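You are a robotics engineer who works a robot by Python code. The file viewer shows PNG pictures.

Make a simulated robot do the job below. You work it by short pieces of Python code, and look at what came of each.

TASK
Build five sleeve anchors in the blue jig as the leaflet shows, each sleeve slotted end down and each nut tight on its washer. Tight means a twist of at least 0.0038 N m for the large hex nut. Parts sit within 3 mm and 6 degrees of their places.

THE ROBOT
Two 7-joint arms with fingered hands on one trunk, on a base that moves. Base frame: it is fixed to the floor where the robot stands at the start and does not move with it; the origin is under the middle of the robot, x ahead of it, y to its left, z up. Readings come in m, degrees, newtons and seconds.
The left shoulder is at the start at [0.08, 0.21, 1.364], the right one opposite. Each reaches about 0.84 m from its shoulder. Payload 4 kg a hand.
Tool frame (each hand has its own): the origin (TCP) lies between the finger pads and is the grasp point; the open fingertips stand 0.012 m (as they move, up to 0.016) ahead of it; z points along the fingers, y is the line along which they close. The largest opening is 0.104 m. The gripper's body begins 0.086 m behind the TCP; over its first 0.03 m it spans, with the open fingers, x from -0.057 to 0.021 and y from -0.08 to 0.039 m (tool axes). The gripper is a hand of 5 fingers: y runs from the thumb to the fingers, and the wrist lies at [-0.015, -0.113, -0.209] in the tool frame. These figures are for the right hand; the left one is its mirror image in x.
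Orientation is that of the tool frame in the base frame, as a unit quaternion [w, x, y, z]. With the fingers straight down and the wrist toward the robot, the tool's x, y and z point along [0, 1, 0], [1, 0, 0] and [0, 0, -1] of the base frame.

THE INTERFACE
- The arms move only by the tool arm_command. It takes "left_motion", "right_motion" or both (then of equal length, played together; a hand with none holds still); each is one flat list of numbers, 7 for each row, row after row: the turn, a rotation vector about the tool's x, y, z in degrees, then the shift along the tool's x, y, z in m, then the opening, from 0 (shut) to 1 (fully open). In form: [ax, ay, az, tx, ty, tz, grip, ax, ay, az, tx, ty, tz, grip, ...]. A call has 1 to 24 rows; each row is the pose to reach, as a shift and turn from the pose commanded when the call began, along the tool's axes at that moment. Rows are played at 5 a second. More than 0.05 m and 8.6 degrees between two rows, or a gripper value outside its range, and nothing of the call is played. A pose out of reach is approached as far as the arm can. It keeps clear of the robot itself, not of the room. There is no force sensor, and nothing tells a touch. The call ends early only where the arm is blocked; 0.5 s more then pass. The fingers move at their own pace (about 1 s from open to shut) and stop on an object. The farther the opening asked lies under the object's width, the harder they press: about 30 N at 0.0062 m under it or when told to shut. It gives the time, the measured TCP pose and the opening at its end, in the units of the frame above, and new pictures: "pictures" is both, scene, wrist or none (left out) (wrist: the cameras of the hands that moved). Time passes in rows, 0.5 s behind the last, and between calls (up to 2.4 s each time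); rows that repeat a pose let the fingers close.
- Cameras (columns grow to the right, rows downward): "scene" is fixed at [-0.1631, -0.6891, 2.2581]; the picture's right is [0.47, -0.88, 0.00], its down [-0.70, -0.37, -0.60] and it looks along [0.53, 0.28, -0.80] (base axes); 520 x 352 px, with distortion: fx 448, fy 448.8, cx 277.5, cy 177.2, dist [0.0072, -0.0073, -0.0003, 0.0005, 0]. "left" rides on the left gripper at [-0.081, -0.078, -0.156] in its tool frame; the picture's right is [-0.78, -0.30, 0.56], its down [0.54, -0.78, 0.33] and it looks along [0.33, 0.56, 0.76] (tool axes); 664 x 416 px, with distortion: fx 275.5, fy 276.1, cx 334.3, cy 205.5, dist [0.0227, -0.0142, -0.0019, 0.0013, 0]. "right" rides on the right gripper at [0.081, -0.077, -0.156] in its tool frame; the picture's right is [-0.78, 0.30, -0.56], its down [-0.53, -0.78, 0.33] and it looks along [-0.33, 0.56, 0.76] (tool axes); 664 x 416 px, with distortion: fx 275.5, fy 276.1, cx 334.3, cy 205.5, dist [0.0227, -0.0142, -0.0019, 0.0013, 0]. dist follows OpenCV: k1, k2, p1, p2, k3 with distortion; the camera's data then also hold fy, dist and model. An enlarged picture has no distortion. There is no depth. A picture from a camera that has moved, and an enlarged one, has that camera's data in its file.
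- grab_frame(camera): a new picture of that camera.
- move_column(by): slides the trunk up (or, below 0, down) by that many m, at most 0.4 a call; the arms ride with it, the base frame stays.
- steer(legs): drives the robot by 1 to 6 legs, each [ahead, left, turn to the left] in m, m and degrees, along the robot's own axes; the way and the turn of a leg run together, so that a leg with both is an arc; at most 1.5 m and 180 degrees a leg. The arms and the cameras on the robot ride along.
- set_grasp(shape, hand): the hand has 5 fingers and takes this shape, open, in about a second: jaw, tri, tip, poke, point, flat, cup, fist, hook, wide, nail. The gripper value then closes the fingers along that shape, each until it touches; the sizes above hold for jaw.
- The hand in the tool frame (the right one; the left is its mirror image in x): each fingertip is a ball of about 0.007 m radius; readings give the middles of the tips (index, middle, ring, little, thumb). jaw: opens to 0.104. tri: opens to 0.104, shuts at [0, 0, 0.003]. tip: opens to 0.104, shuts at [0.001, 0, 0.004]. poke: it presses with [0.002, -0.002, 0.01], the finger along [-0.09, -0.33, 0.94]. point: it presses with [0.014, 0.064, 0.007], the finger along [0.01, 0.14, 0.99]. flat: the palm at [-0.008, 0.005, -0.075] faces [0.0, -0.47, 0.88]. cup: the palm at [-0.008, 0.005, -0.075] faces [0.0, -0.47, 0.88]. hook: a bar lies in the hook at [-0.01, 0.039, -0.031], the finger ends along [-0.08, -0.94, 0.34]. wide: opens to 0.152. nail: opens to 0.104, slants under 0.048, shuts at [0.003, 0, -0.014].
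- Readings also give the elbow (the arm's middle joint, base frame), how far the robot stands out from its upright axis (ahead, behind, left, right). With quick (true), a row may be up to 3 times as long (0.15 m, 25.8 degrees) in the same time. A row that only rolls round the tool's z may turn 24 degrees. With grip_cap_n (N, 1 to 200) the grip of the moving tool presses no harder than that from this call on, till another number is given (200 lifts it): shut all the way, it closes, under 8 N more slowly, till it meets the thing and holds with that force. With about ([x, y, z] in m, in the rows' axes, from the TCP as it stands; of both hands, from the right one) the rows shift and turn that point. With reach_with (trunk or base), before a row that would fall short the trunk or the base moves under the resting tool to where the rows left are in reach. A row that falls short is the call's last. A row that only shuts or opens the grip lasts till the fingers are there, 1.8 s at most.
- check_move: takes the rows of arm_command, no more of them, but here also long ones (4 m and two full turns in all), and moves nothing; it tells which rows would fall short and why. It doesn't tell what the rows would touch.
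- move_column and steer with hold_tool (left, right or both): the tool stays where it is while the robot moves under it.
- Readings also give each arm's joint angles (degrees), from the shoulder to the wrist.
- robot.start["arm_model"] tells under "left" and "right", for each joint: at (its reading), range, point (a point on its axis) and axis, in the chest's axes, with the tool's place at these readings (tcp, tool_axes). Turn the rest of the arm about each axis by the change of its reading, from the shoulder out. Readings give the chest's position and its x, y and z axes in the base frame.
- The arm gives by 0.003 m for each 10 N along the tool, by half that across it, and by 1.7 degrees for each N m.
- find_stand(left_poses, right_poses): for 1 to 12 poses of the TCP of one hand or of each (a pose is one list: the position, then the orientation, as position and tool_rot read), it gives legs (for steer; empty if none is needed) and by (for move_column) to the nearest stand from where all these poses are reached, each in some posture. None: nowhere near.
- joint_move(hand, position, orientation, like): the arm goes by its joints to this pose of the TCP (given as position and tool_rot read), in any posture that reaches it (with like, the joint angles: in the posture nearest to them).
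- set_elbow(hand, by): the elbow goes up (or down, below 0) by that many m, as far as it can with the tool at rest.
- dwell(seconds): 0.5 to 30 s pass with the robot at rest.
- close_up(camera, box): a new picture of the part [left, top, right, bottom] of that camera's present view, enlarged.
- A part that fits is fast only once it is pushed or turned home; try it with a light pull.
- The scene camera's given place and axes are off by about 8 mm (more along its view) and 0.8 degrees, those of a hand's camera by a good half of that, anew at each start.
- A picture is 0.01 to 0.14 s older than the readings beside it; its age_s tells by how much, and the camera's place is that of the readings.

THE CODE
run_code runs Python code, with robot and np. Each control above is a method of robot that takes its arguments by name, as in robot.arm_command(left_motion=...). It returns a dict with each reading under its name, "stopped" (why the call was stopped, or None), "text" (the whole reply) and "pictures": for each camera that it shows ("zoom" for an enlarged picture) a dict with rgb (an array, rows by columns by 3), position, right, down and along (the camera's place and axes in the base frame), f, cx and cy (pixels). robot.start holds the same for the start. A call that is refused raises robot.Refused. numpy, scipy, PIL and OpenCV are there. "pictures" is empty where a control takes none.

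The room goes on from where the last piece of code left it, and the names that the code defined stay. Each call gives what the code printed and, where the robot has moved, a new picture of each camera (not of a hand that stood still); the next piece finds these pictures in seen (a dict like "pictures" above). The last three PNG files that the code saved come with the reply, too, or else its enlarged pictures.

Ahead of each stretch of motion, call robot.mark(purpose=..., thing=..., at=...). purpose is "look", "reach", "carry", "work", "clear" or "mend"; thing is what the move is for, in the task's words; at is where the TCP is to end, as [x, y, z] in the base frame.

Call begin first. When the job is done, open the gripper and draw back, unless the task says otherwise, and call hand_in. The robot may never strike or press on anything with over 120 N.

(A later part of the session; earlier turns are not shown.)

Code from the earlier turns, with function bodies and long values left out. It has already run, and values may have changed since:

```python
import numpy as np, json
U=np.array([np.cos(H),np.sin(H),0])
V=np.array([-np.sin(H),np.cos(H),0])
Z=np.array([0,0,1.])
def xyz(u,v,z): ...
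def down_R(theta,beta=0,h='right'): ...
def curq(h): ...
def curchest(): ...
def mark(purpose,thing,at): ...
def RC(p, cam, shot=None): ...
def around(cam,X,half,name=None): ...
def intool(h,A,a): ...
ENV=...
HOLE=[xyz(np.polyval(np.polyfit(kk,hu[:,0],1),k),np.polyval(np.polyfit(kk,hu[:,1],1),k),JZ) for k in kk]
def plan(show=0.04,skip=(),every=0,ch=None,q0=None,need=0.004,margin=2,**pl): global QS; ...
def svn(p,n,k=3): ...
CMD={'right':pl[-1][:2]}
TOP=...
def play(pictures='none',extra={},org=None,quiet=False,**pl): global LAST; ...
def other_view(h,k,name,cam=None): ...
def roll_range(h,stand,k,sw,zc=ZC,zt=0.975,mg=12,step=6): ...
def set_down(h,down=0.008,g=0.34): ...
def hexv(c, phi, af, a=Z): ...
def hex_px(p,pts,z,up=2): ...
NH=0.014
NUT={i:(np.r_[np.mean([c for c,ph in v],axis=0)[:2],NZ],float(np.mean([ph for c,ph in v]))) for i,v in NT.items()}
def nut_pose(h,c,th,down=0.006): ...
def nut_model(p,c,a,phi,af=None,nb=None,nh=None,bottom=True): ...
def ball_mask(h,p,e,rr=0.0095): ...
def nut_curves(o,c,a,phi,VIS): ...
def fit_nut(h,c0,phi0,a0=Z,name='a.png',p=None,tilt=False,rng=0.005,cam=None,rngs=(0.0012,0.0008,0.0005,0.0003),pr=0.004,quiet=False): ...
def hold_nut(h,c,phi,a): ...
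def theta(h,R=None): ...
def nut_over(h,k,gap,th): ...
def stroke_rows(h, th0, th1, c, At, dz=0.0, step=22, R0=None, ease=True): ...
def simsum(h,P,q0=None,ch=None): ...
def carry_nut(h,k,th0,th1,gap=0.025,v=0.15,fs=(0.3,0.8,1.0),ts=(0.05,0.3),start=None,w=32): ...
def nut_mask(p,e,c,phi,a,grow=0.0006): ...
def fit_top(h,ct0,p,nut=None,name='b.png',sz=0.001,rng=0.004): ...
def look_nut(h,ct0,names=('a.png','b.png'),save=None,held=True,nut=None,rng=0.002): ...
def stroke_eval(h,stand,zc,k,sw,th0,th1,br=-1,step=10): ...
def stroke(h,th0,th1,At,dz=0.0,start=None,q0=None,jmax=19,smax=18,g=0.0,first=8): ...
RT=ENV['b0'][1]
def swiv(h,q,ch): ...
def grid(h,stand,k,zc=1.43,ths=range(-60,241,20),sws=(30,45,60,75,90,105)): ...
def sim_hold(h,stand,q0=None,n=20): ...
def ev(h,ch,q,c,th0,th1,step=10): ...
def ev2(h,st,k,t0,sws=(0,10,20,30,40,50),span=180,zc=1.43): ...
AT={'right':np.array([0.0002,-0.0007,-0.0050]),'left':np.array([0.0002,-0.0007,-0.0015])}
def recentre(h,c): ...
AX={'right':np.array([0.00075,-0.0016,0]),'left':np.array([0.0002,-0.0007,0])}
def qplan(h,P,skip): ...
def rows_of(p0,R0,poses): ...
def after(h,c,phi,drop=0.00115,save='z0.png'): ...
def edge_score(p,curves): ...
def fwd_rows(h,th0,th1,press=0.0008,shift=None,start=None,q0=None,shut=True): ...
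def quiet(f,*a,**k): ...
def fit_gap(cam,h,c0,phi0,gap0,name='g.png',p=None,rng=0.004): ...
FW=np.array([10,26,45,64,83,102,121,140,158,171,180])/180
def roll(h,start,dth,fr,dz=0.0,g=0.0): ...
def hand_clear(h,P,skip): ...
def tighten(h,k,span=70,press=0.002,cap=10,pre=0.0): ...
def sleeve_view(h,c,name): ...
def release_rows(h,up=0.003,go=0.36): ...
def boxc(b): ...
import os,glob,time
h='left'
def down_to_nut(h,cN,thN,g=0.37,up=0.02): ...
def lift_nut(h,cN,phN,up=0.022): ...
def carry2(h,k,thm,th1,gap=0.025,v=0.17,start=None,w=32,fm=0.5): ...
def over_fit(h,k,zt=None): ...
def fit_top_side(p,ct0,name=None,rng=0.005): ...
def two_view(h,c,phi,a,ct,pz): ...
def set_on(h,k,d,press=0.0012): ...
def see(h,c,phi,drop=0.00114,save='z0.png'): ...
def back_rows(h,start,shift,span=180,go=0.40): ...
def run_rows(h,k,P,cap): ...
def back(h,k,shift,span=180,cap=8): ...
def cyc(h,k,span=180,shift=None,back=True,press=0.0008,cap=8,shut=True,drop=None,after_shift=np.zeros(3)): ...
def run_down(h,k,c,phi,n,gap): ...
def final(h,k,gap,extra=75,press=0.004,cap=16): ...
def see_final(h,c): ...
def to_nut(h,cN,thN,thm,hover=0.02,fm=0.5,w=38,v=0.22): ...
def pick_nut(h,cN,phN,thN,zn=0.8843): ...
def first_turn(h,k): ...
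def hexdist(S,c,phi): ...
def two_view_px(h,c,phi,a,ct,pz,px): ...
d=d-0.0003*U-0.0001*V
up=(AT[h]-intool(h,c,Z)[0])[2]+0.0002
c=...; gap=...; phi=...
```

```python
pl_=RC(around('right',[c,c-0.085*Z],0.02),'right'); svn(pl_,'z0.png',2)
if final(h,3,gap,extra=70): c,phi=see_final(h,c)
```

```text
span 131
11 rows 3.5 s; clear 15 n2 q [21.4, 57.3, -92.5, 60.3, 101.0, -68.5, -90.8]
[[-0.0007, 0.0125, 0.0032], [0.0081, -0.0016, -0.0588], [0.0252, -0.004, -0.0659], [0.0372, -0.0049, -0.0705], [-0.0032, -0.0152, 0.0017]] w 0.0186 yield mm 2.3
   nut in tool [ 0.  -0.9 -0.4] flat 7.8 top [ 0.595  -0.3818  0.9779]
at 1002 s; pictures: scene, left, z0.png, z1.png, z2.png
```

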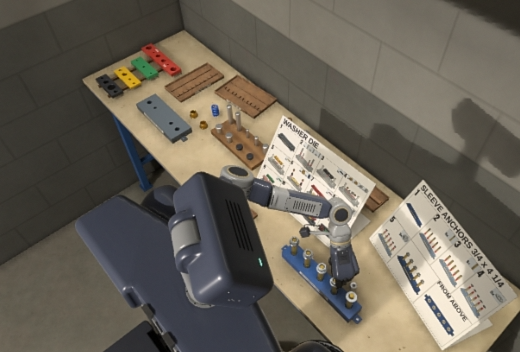

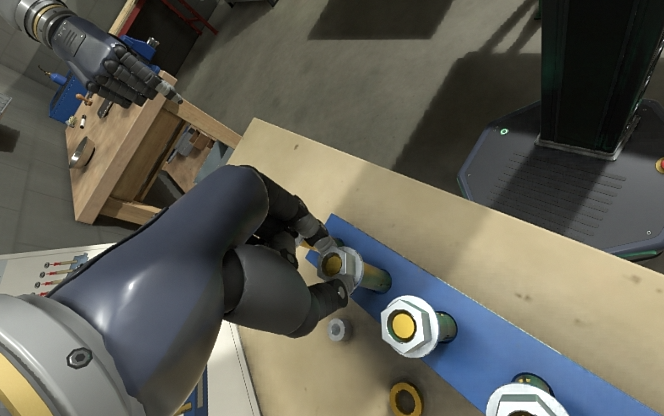

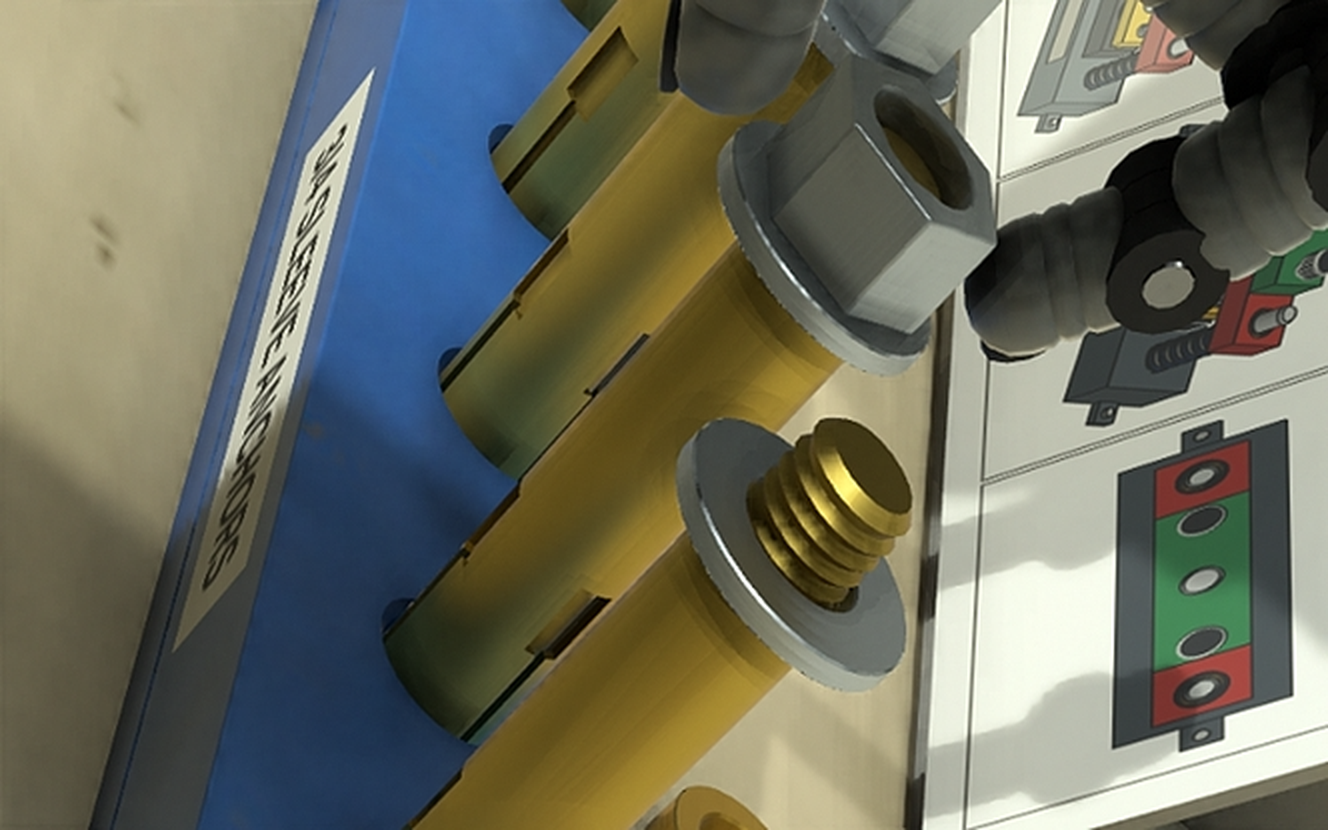

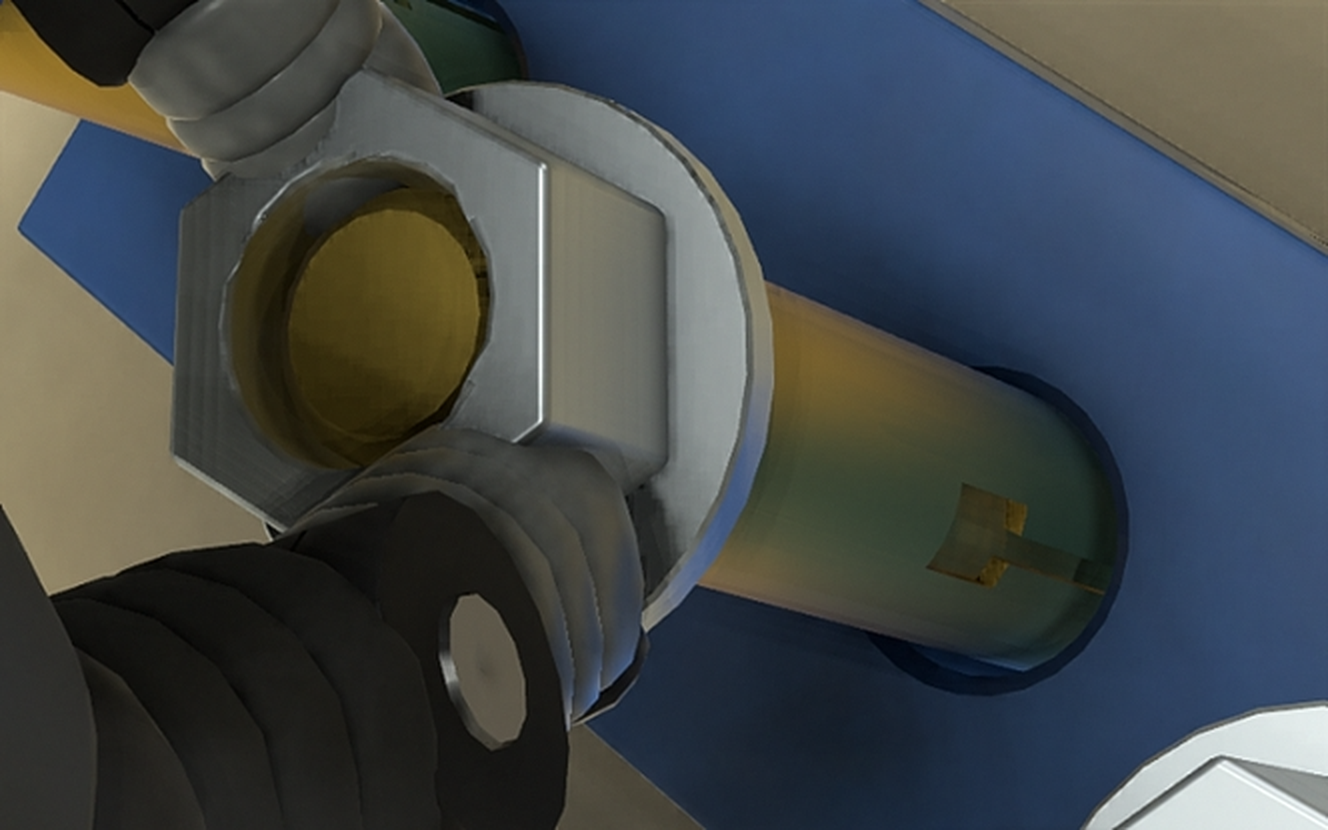

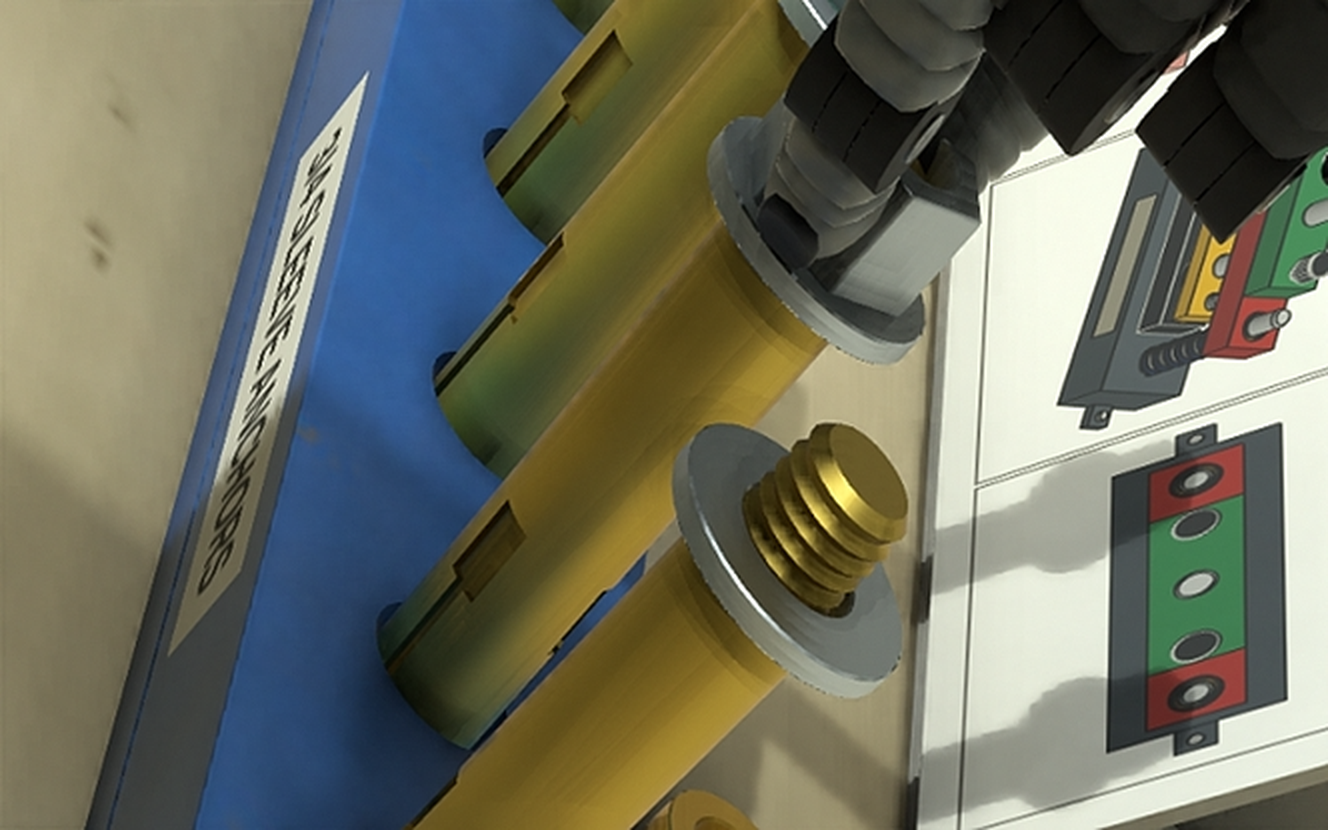

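```python
ENV['n3']=(np.r_[HOLE[3][:2],0.973],RT,np.array([0.0135,0.0135,0.007]))
def release_rows(h,up=0.0023,go=0.36):
    p,R=CMD[h]; p=p+up*Z; return [(p,R,0.0),(p,R,go)]
cN,phN=NUT[1]
for thm in (-90,-60,-30):
    print(thm,end=' '); Q=simsum(h,to_nut(h,cN,phN-60,thm))
P=to_nut(h,cN,phN-60,-60); plan(left=P,skip=('b3','w3','n3'),every=3)
```

```text
-90 27 rows end [ 87.  52. -87.  39. 103. -45. -75.] min|j6| 43.0 step 9.0 margin 10.0 j 1
-60 25 rows end [ 87.  52. -87.  39. 103. -45. -75.] min|j6| 42.0 step 9.0 margin 8.0 j 1
-30 27 rows end [ 87.  52. -88.  39. 103. -44. -75.] min|j6| 39.0 step 8.0 margin 6.0 j 1
left 25 rows; end q [ 87.  52. -87.  39. 103. -45. -75.] miss 0.0 limit margin 8.0 (j1 row 18) max step 9.0
[[  21.   57.  -92.   59.  101.  -69.  -91.]
 [  22.   59.  -92.   62.  101.  -69.  -89.]
 [  40.   59.  -96.   76.   98.  -66.  -78.]
 [  64.   58. -101.   86.   94.  -62.  -70.]
 [  83.   59. -103.   88.   93.  -58.  -65.]
 [  95.   57. -103.   81.   92.  -52.  -62.]
 [  99.   54. -101.   70.   91.  -44.  -57.]
 [  94.   52.  -94.   52.   97.  -42.  -64.]
 [  87.   52.  -87.   39.  103.  -45.  -75.]]
clearance: [('left hand nuttray', 6, 24), ('left hand n2', 14, 1), ('left hand w2', 17, 1), ('left hand b2', 19, 1), ('left hand w4', 19, 1), ('left hand b4', 21, 1), ('left hand n1', 24, 7), ('left hand n0', 25, 9), ('left hand b1', 26, 7), ('left hand b0', 27, 9), ('left hand table', 32, 24), ('left hand w1', 38, 7), ('left hand w0', 39, 9)]
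25 rows: every row is in reach
at 1002 s; pictures: scene
```

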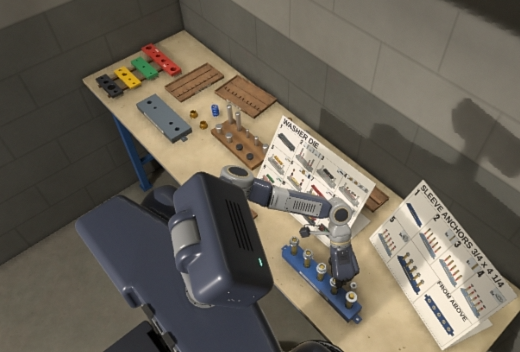

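```python
P=to_nut(h,cN,phN-60,-78)
if plan(left=P,skip=('b3','w3','n3')):
    mark('reach','hex nut',cN); r=play(left=P,org=CMD)
    pz=RC(around(h,[cN,cN-NH*Z],0.028),h); cN,phN,aN=fit_nut(h,cN,phN,p=pz,name='a.png',rng=0.006)
    pl_=RC(around('right',[xyz(0.596,-0.3,0.975),xyz(0.596,-0.45,0.9)],0.03),'right'); svn(pl_,'z2.png',2)
```

```text
left 25 rows; end q [ 87.  52. -87.  39. 103. -45. -75.] miss 0.0 limit margin 9.0 (j1 row 19) max step 10.0
clearance: [('left hand nuttray', 6, 24), ('left hand n2', 14, 1), ('left hand w2', 17, 1), ('left hand b2', 19, 1), ('left hand w4', 19, 1), ('left hand b4', 21, 1), ('left hand n1', 24, 6), ('left hand n0', 25, 8), ('left hand b1', 26, 6), ('left hand b0', 27, 8), ('left hand table', 32, 24), ('left hand w1', 38, 6), ('left hand w0', 39, 8)]
25 rows: every row is in reach
left at [0.5575 0.1893 0.9054] off mm [1.7 1.7 1.9] raw off [2.  2.3 0.8] deg 0.61 w 0.0411 q [87.3, 51.7, -85.8, 38.5, 101.9, -45.6, -75.3] elbow [0.232 0.044 1.241]
nut top [0.551  0.1897 0.8855] phi 52.3 tilt [-0.  0.] ['92/135'] in tool [-0.4 -6.5 19.9] [-0.1  0. ]
at 1009 s; pictures: scene, left, a.png, z2.png
```

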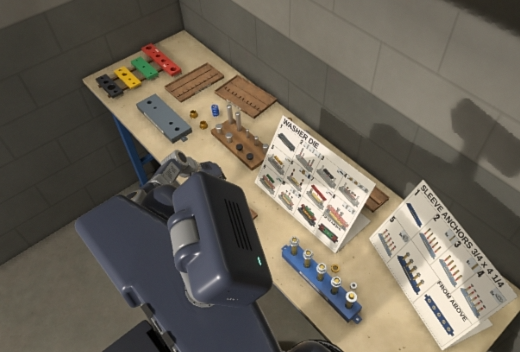

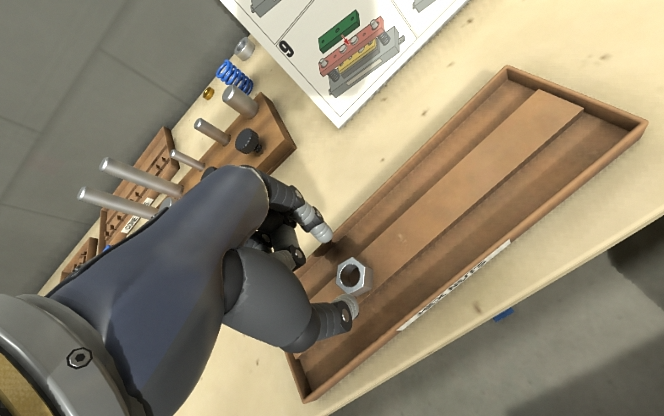

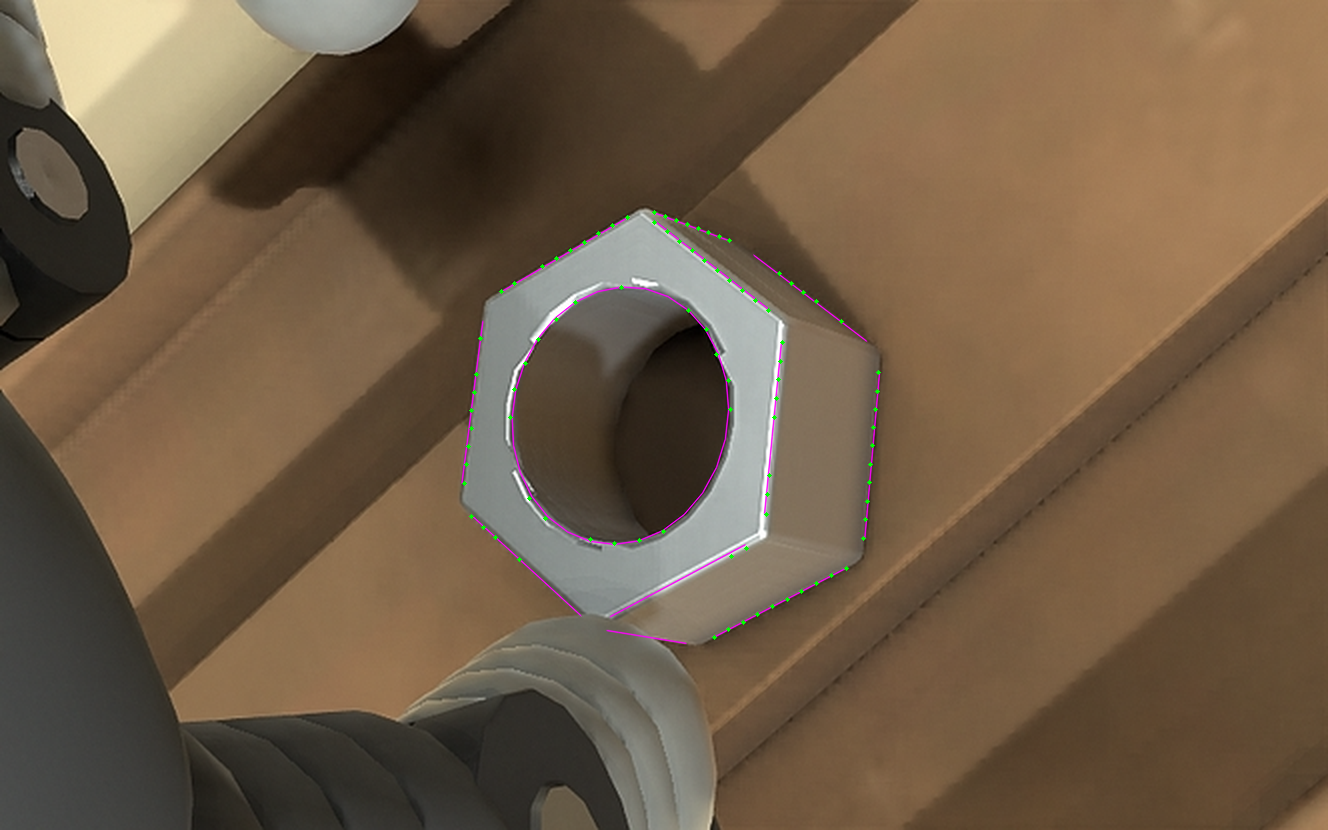

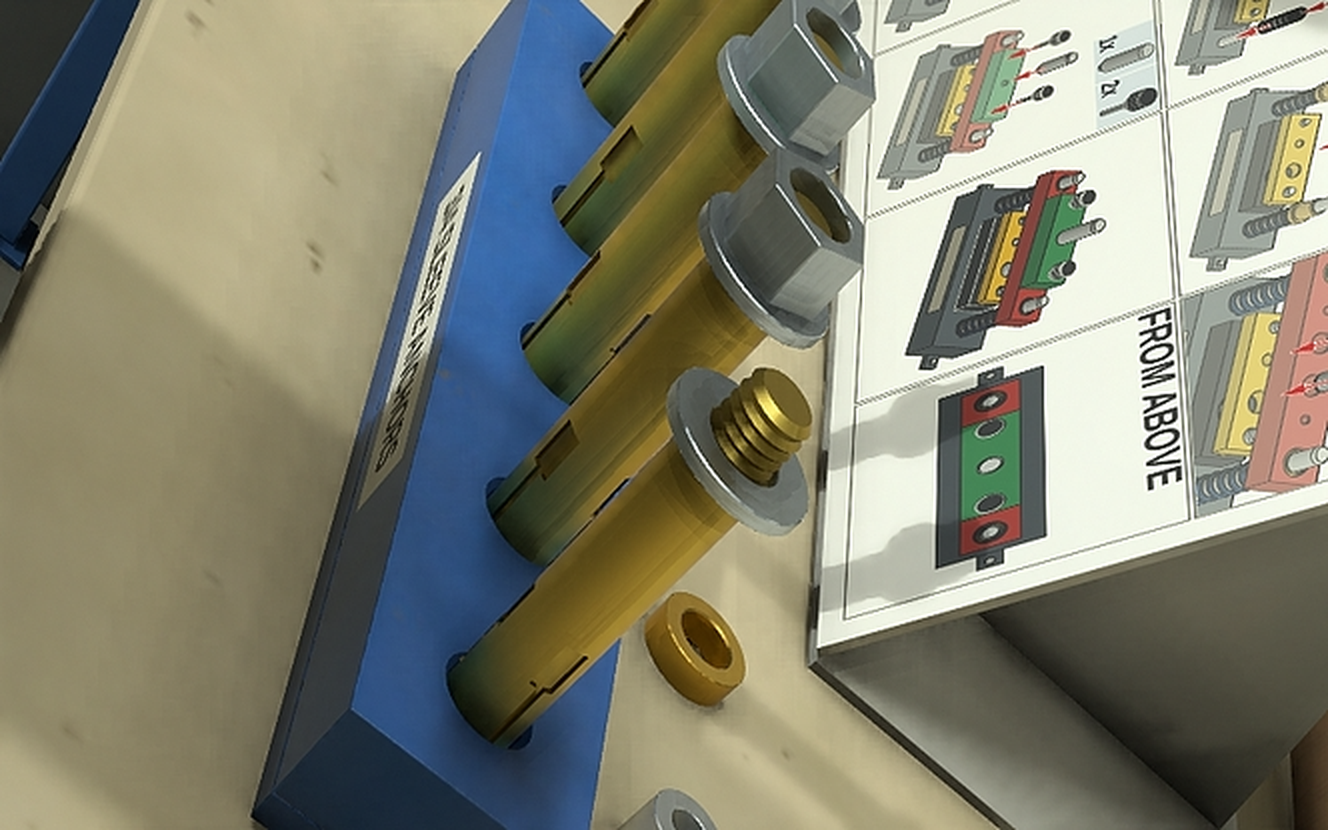

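```python
pick_nut(h,cN,phN,phN-60,zn=0.8848)
for thm in (-40,-20,-7):
    print(thm,end=' '); Q=simsum(h,carry2(h,4,thm,15)); ev(h,curchest(),Q[-1],np.r_[TOP[4][:2],0.98],15,-165)
```

```text
left at [0.5511 0.19   0.8852] off mm [1.2 2.2 2.5] raw off [0.3 2.6 1.4] deg 0.38 w 0.0368 q [84.7, 49.9, -82.8, 32.6, 103.6, -46.0, -81.5] elbow [0.244 0.04  1.233]
nut top [0.55   0.1899 0.886 ] phi 52.1 tilt [-0.  0.] ['106/135'] in tool [-0.3 -1.1 -0.8] [-0.1 -0. ]
left at [0.551  0.1898 0.8853] off mm [1.1 2.  2.6] raw off [0.2 2.4 1.5] deg 0.38 w 0.016 q [84.7, 49.9, -82.8, 32.7, 103.6, -46.0, -81.4] elbow [0.248 0.04  1.234]
left at [0.5516 0.19   0.9057] off mm [1.7 2.2 1. ] raw off [1.5 2.8 0.5] deg 0.4 w 0.0159 q [88.6, 52.2, -87.5, 39.5, 102.9, -45.8, -75.8] elbow [0.232 0.046 1.242]
nut top [0.5498 0.19   0.9065] phi 51.5 tilt [ 0.9 -0.5] ['81/135'] in tool [-0.2 -1.8 -0.8] [-0.5  0.8]
(array([-0.0002, -0.0018, -0.0008]), array([-0.0083,  0.0138, -0.9999]), np.float64(-0.36933100758130877)) [[-0.0005, 0.016, 0.0052], [0.0079, -0.0031, -0.0585], [0.026, -0.0056, -0.0666], [0.0365, -0.0058, -0.071], [-0.0004, -0.0179, 0.0031]]
-40 26 rows end [ -4.  31. -65.  84.  -8. -93.  82.] min|j6| 45.0 step 21.0 margin 6.0 j 1
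    15 -> -165 margin 22.0 j 4 rate 1.59 j6 46.0 [ -4.  31. -65.  84.  -8. -93.  82.] [ -14.   64.  -83.   24.  102.  -92. -130.] sw 28.0 76.0
-20 26 rows end [ -4.  31. -65.  84.  -9. -93.  81.] min|j6| 41.0 step 29.0 margin 4.0 j 1
    15 -> -165 margin 22.0 j 4 rate 1.57 j6 47.0 [ -4.  31. -65.  84.  -9. -93.  81.] [ -14.   63.  -82.   24.  101.  -92. -130.] sw 28.0 74.0
-7 26 rows end [  87.  -31. -114.   84.  -54.  -70.   45.] min|j6| 39.0 step 14.0 margin 2.0 j 1
    15 -> -165 margin 1.0 j 1 rate 10.37 j6 34.0 [  87.  -31. -114.   84.  -54.  -70.   45.] [ -17.   58.  -56.   24.   76.  -97. -130.] sw 54.0 48.0
at 1014 s; pictures: scene, left, b.png, a.png
```

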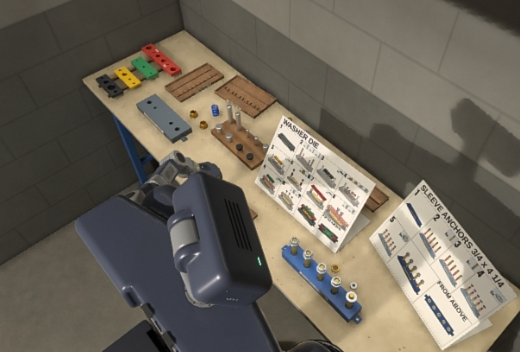

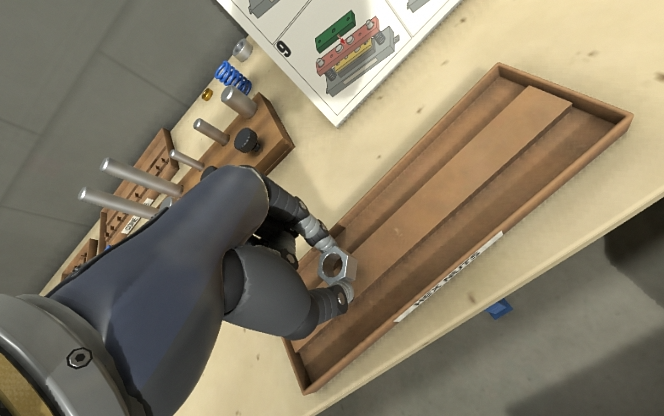

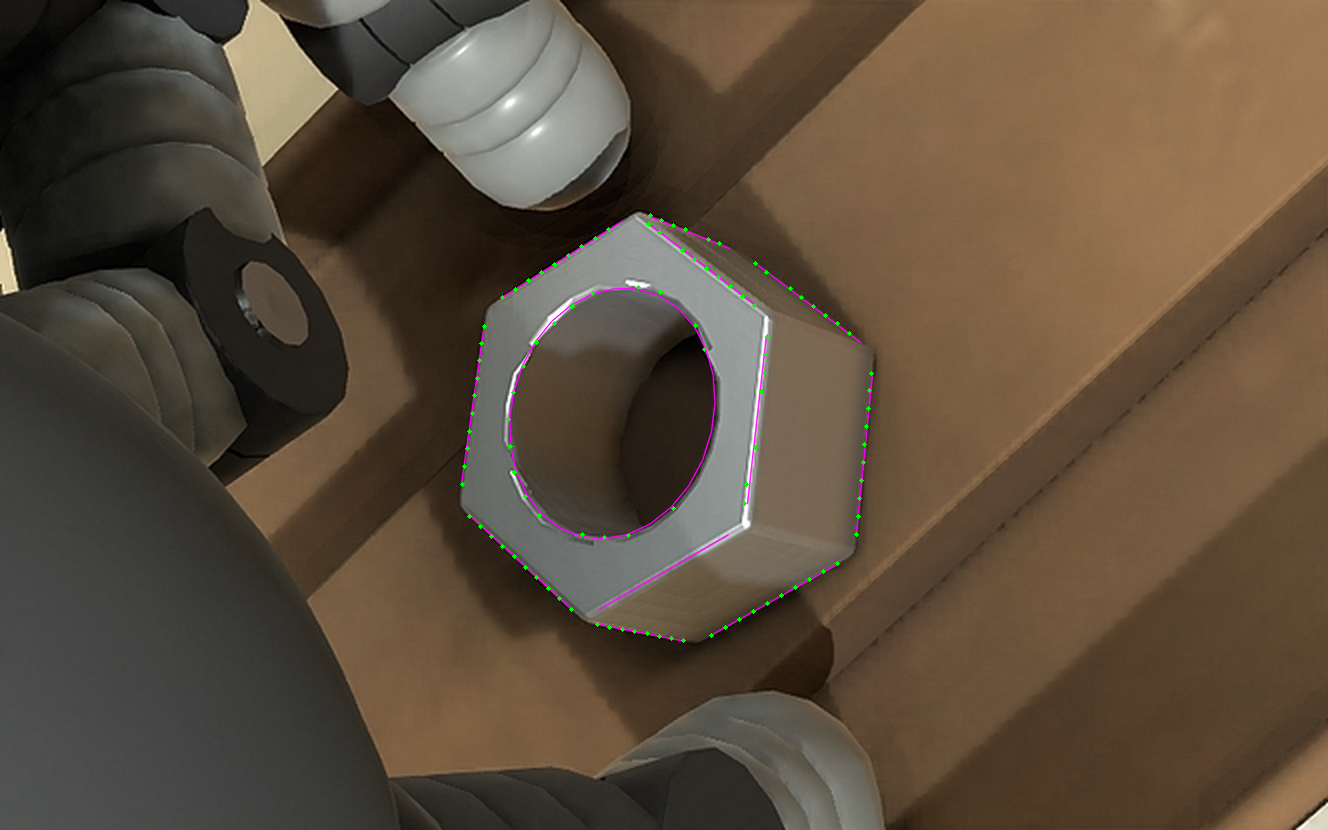

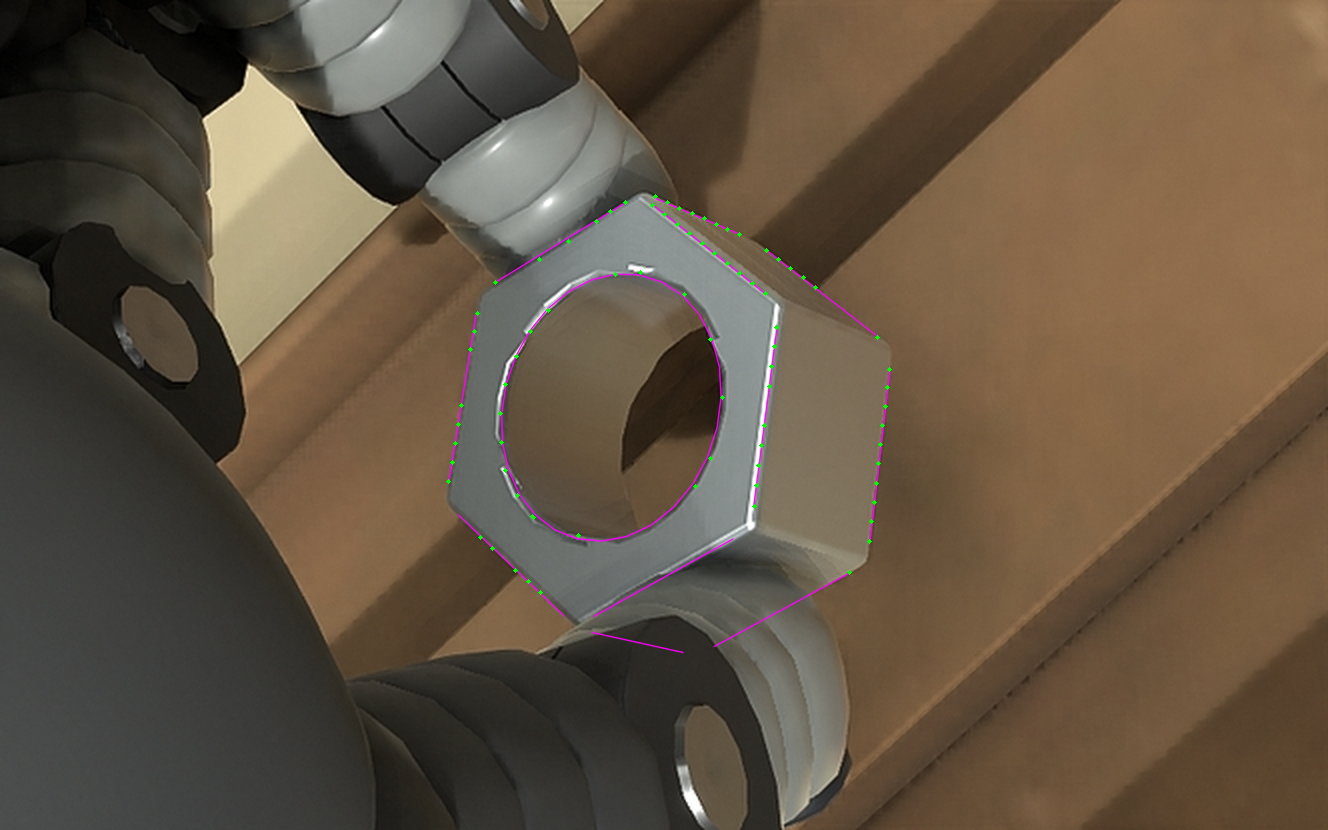

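```python
P=carry2(h,4,-52,15,fm=0.48)
if plan(left=P,skip=('b4','w4')):
    mark('carry','hex nut',P[-1][0]); r=play(left=P,org=CMD); print('sw',swiv(h,curq(h),curchest()))
    c,phi,a,ct,pz=over_fit(h,4); os.rename('b.png','c.png')
    d=two_view(h,c,phi,a,ct,pz)
```

```text
left 27 rows; end q [ -4.  31. -66.  84.  -8. -93.  82.] miss 0.0 limit margin 8.0 (j1 row 7) max step 19.0
clearance: [('left hand nuttray', 12, 0), ('left hand n3', 36, 21), ('left hand n2', 37, 19), ('left hand table', 38, 0), ('left hand b3', 38, 21), ('left hand n1', 38, 17), ('left hand b2', 39, 19), ('left hand n0', 39, 15), ('left hand b1', 40, 17)]
27 rows: every row is in reach
left at [ 0.5933 -0.4445  1.0109] off mm [-4.1  2.9 -2.3] raw off [-3.9  2.  -2.4] deg 0.54 w 0.0164 q [-3.1, 29.5, -65.7, 85.5, -10.2, -92.9, 80.8] elbow [ 0.381 -0.179  1.161]
sw 26.0
nut top [ 0.5913 -0.4449  1.0113] phi 14.3 tilt [0.  0.1] ['75/135'] in tool [ 0.1 -2.1 -0.4] [0.5 0.2]
tip [ 0.594  -0.4463  0.9773] washer off [ 0.3 -0.6  0. ] ['62/114'] sd [0.18 0.16 0.39 0.09 0.08]
tip - nut bottom [  2.8  -1.4 -20. ]
side tip ['82/108'] [ 2.3 -2.3  0.7  0. ]
tip - washer top (u,v,z) mm [  3.8   0.5 -37.5] resid [ 0.04 -0.01 -0.04  0.  ]
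tip - nut bottom [  3.8   0.5 -23.5]
at 1021 s; pictures: scene, left, c.png, a.png, b.png
```

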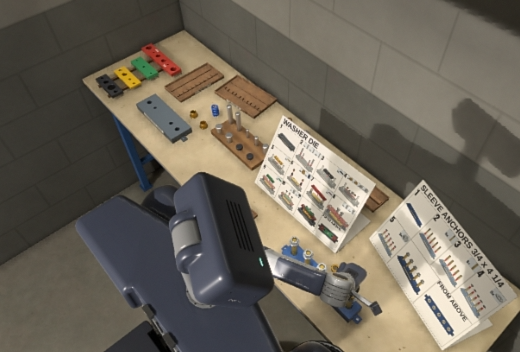

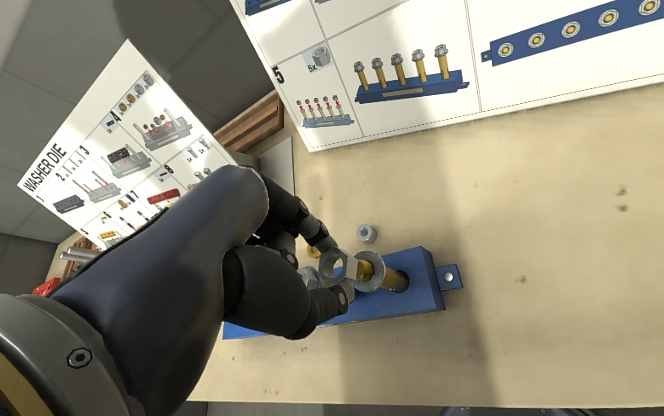

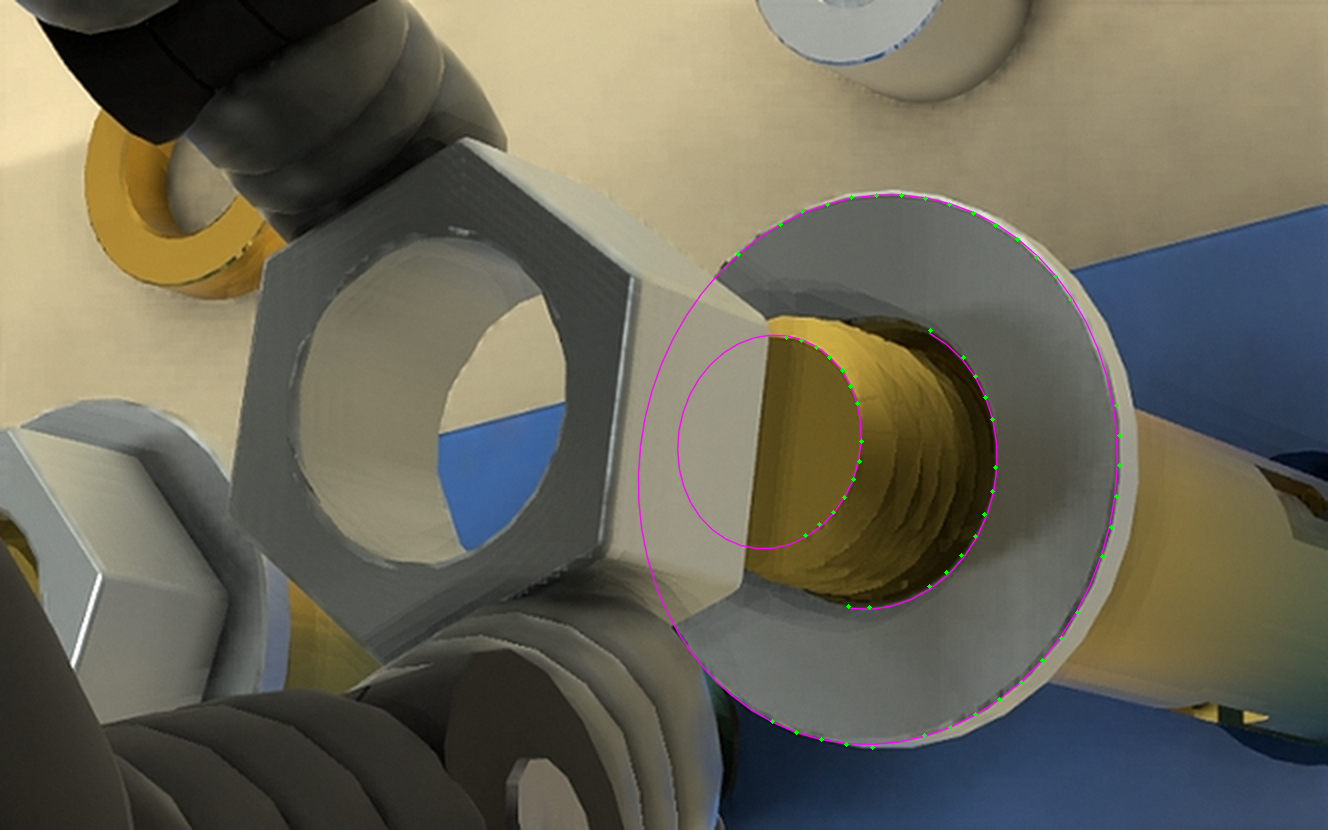

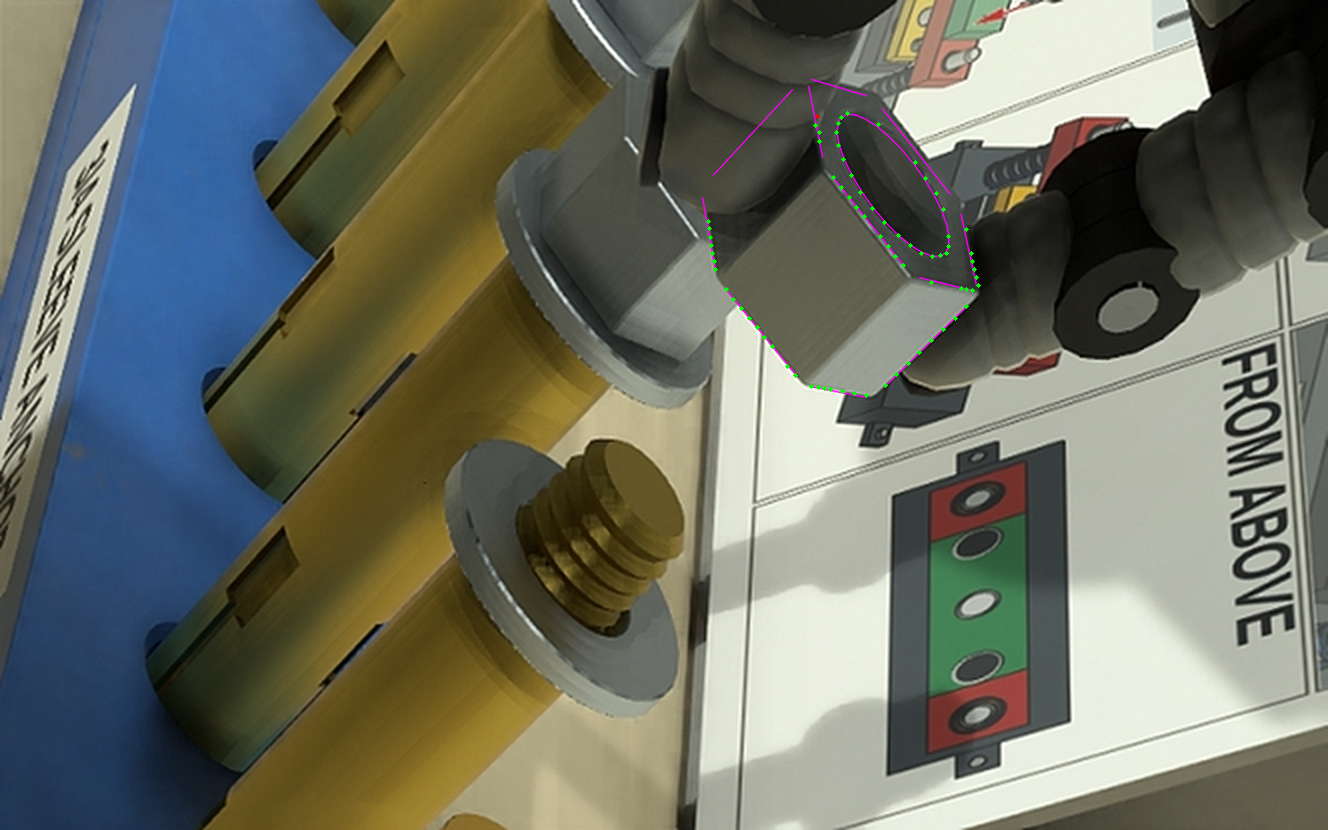

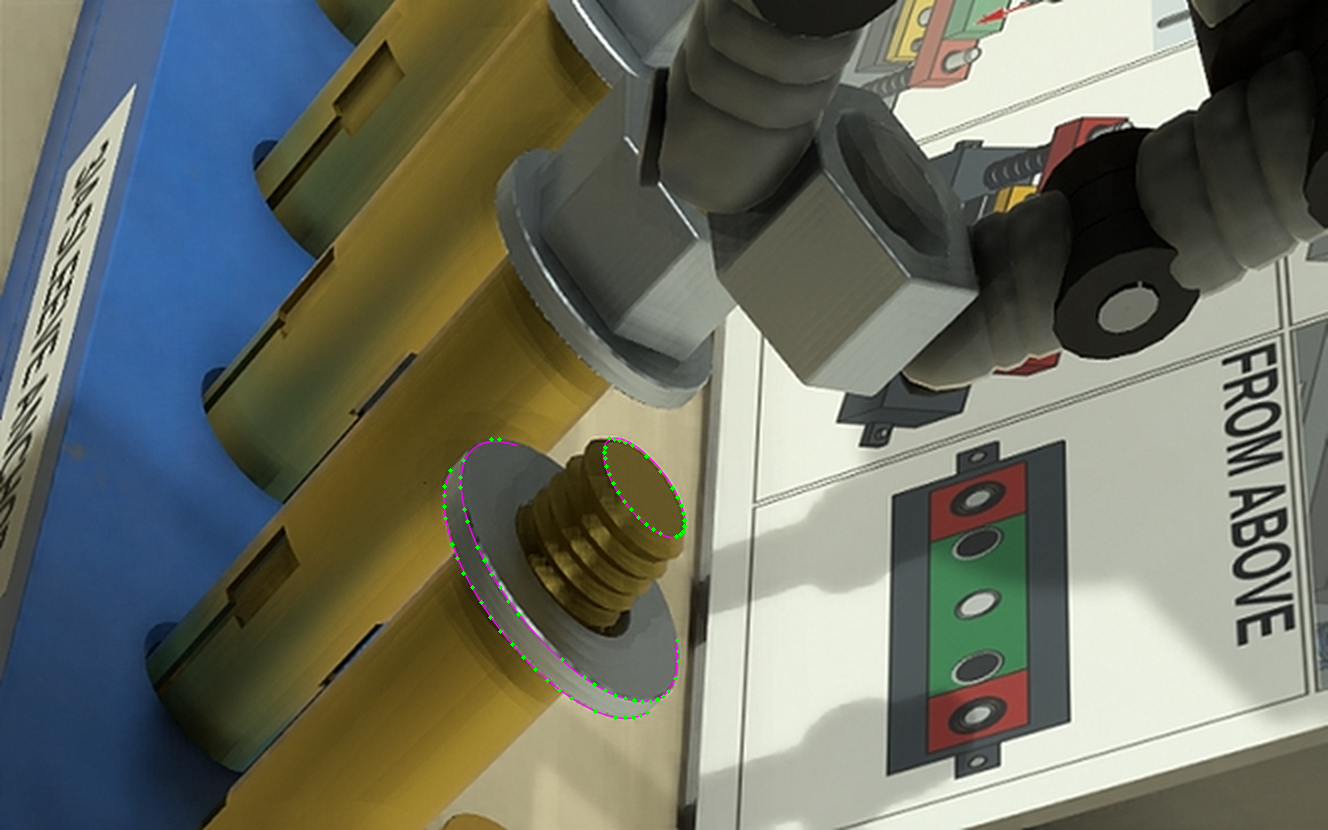

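```python
d=d-0.0004*U-0.0002*V
c,phi,a=set_on(h,4,d)
gap=fit_gap('right',h,c,phi,0.011,rng=0.008)
```

```text
left at [ 0.5958 -0.4442  0.9886] off mm [-4.9  2.9  0.1] raw off [-5.   3.3 -1.1] deg 0.49 w 0.0163 q [-3.0, 28.1, -66.0, 81.8, -11.4, -88.8, 82.0] elbow [ 0.376 -0.177  1.158]
nut top [ 0.5937 -0.4446  0.9894] phi 14.5 tilt [-0.7  1.1] ['86/135'] in tool [ 0.1 -2.1 -0.8] [ 1.6 -0.2]
gap 11.3 nut top [ 0.5972 -0.4405  0.991 ] phi 14.8 ['148/203']
at 1023 s; pictures: scene, left, z0.png, g.png
```

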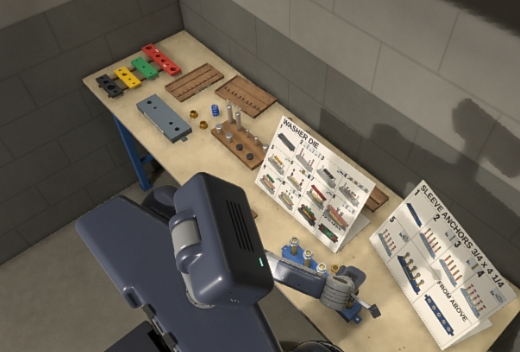

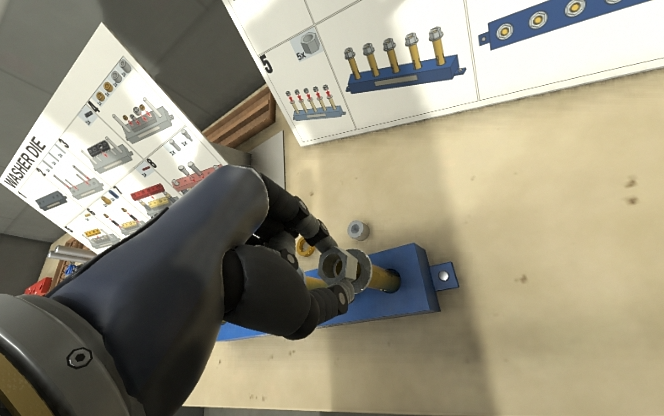

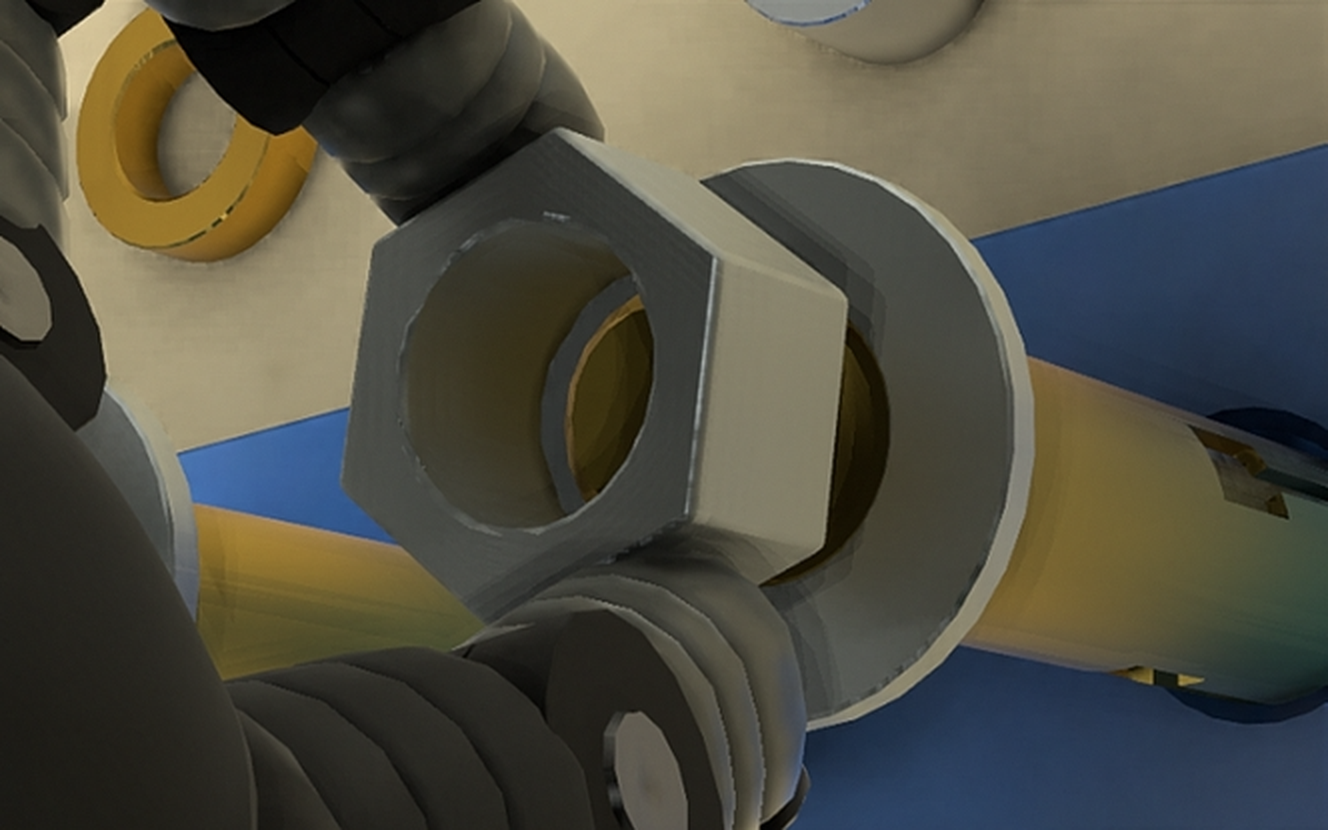

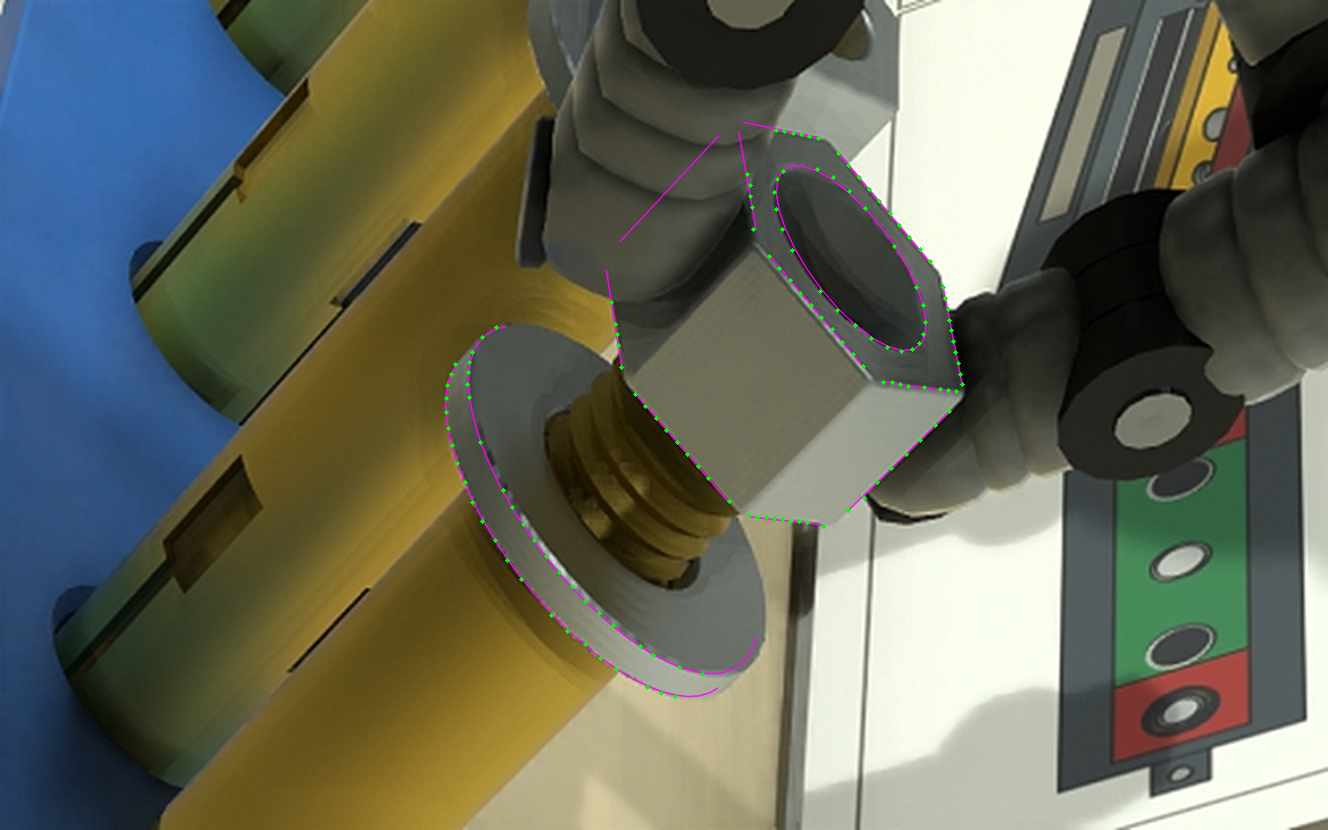

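```python
AX['left']=np.array([0.0003,-0.0016,0])
print(plan(left=roll(h,CMD[h],-180,FW,dz=-0.011),skip=('b4','w4'),show=0.08))
c,phi,gap=first_turn(h,4)
```

```text
left 11 rows; end q [ -15.   63.  -81.   22.  100.  -92. -131.] miss 0.0 limit margin 20.0 (j4 row 10) max step 29.0
clearance: [('left hand n3', 20, 5), ('left hand w3', 24, 6), ('left hand b3', 24, 5), ('left hand jig', 72, 10), ('left hand n2', 75, 0), ('left hand w2', 79, 5), ('left hand b2', 80, 0)]
11 rows: every row is in reach
True
11 rows 2.8 s; clear 23 n3 q [-11.2, 62.5, -80.2, 29.9, 97.8, -92.5, -127.4]
nut top [ 0.5966 -0.4444  0.9879] phi -166.2 tilt [-0.7  1. ] ['93/135'] in tool [-0.3 -2.5 -1.6] [-1.1  0.2]
gap 10.27 nut top [ 0.598  -0.4353  0.9887] phi -166.3 ['120/203']
at 1026 s; pictures: scene, left, z0.png, g.png
```

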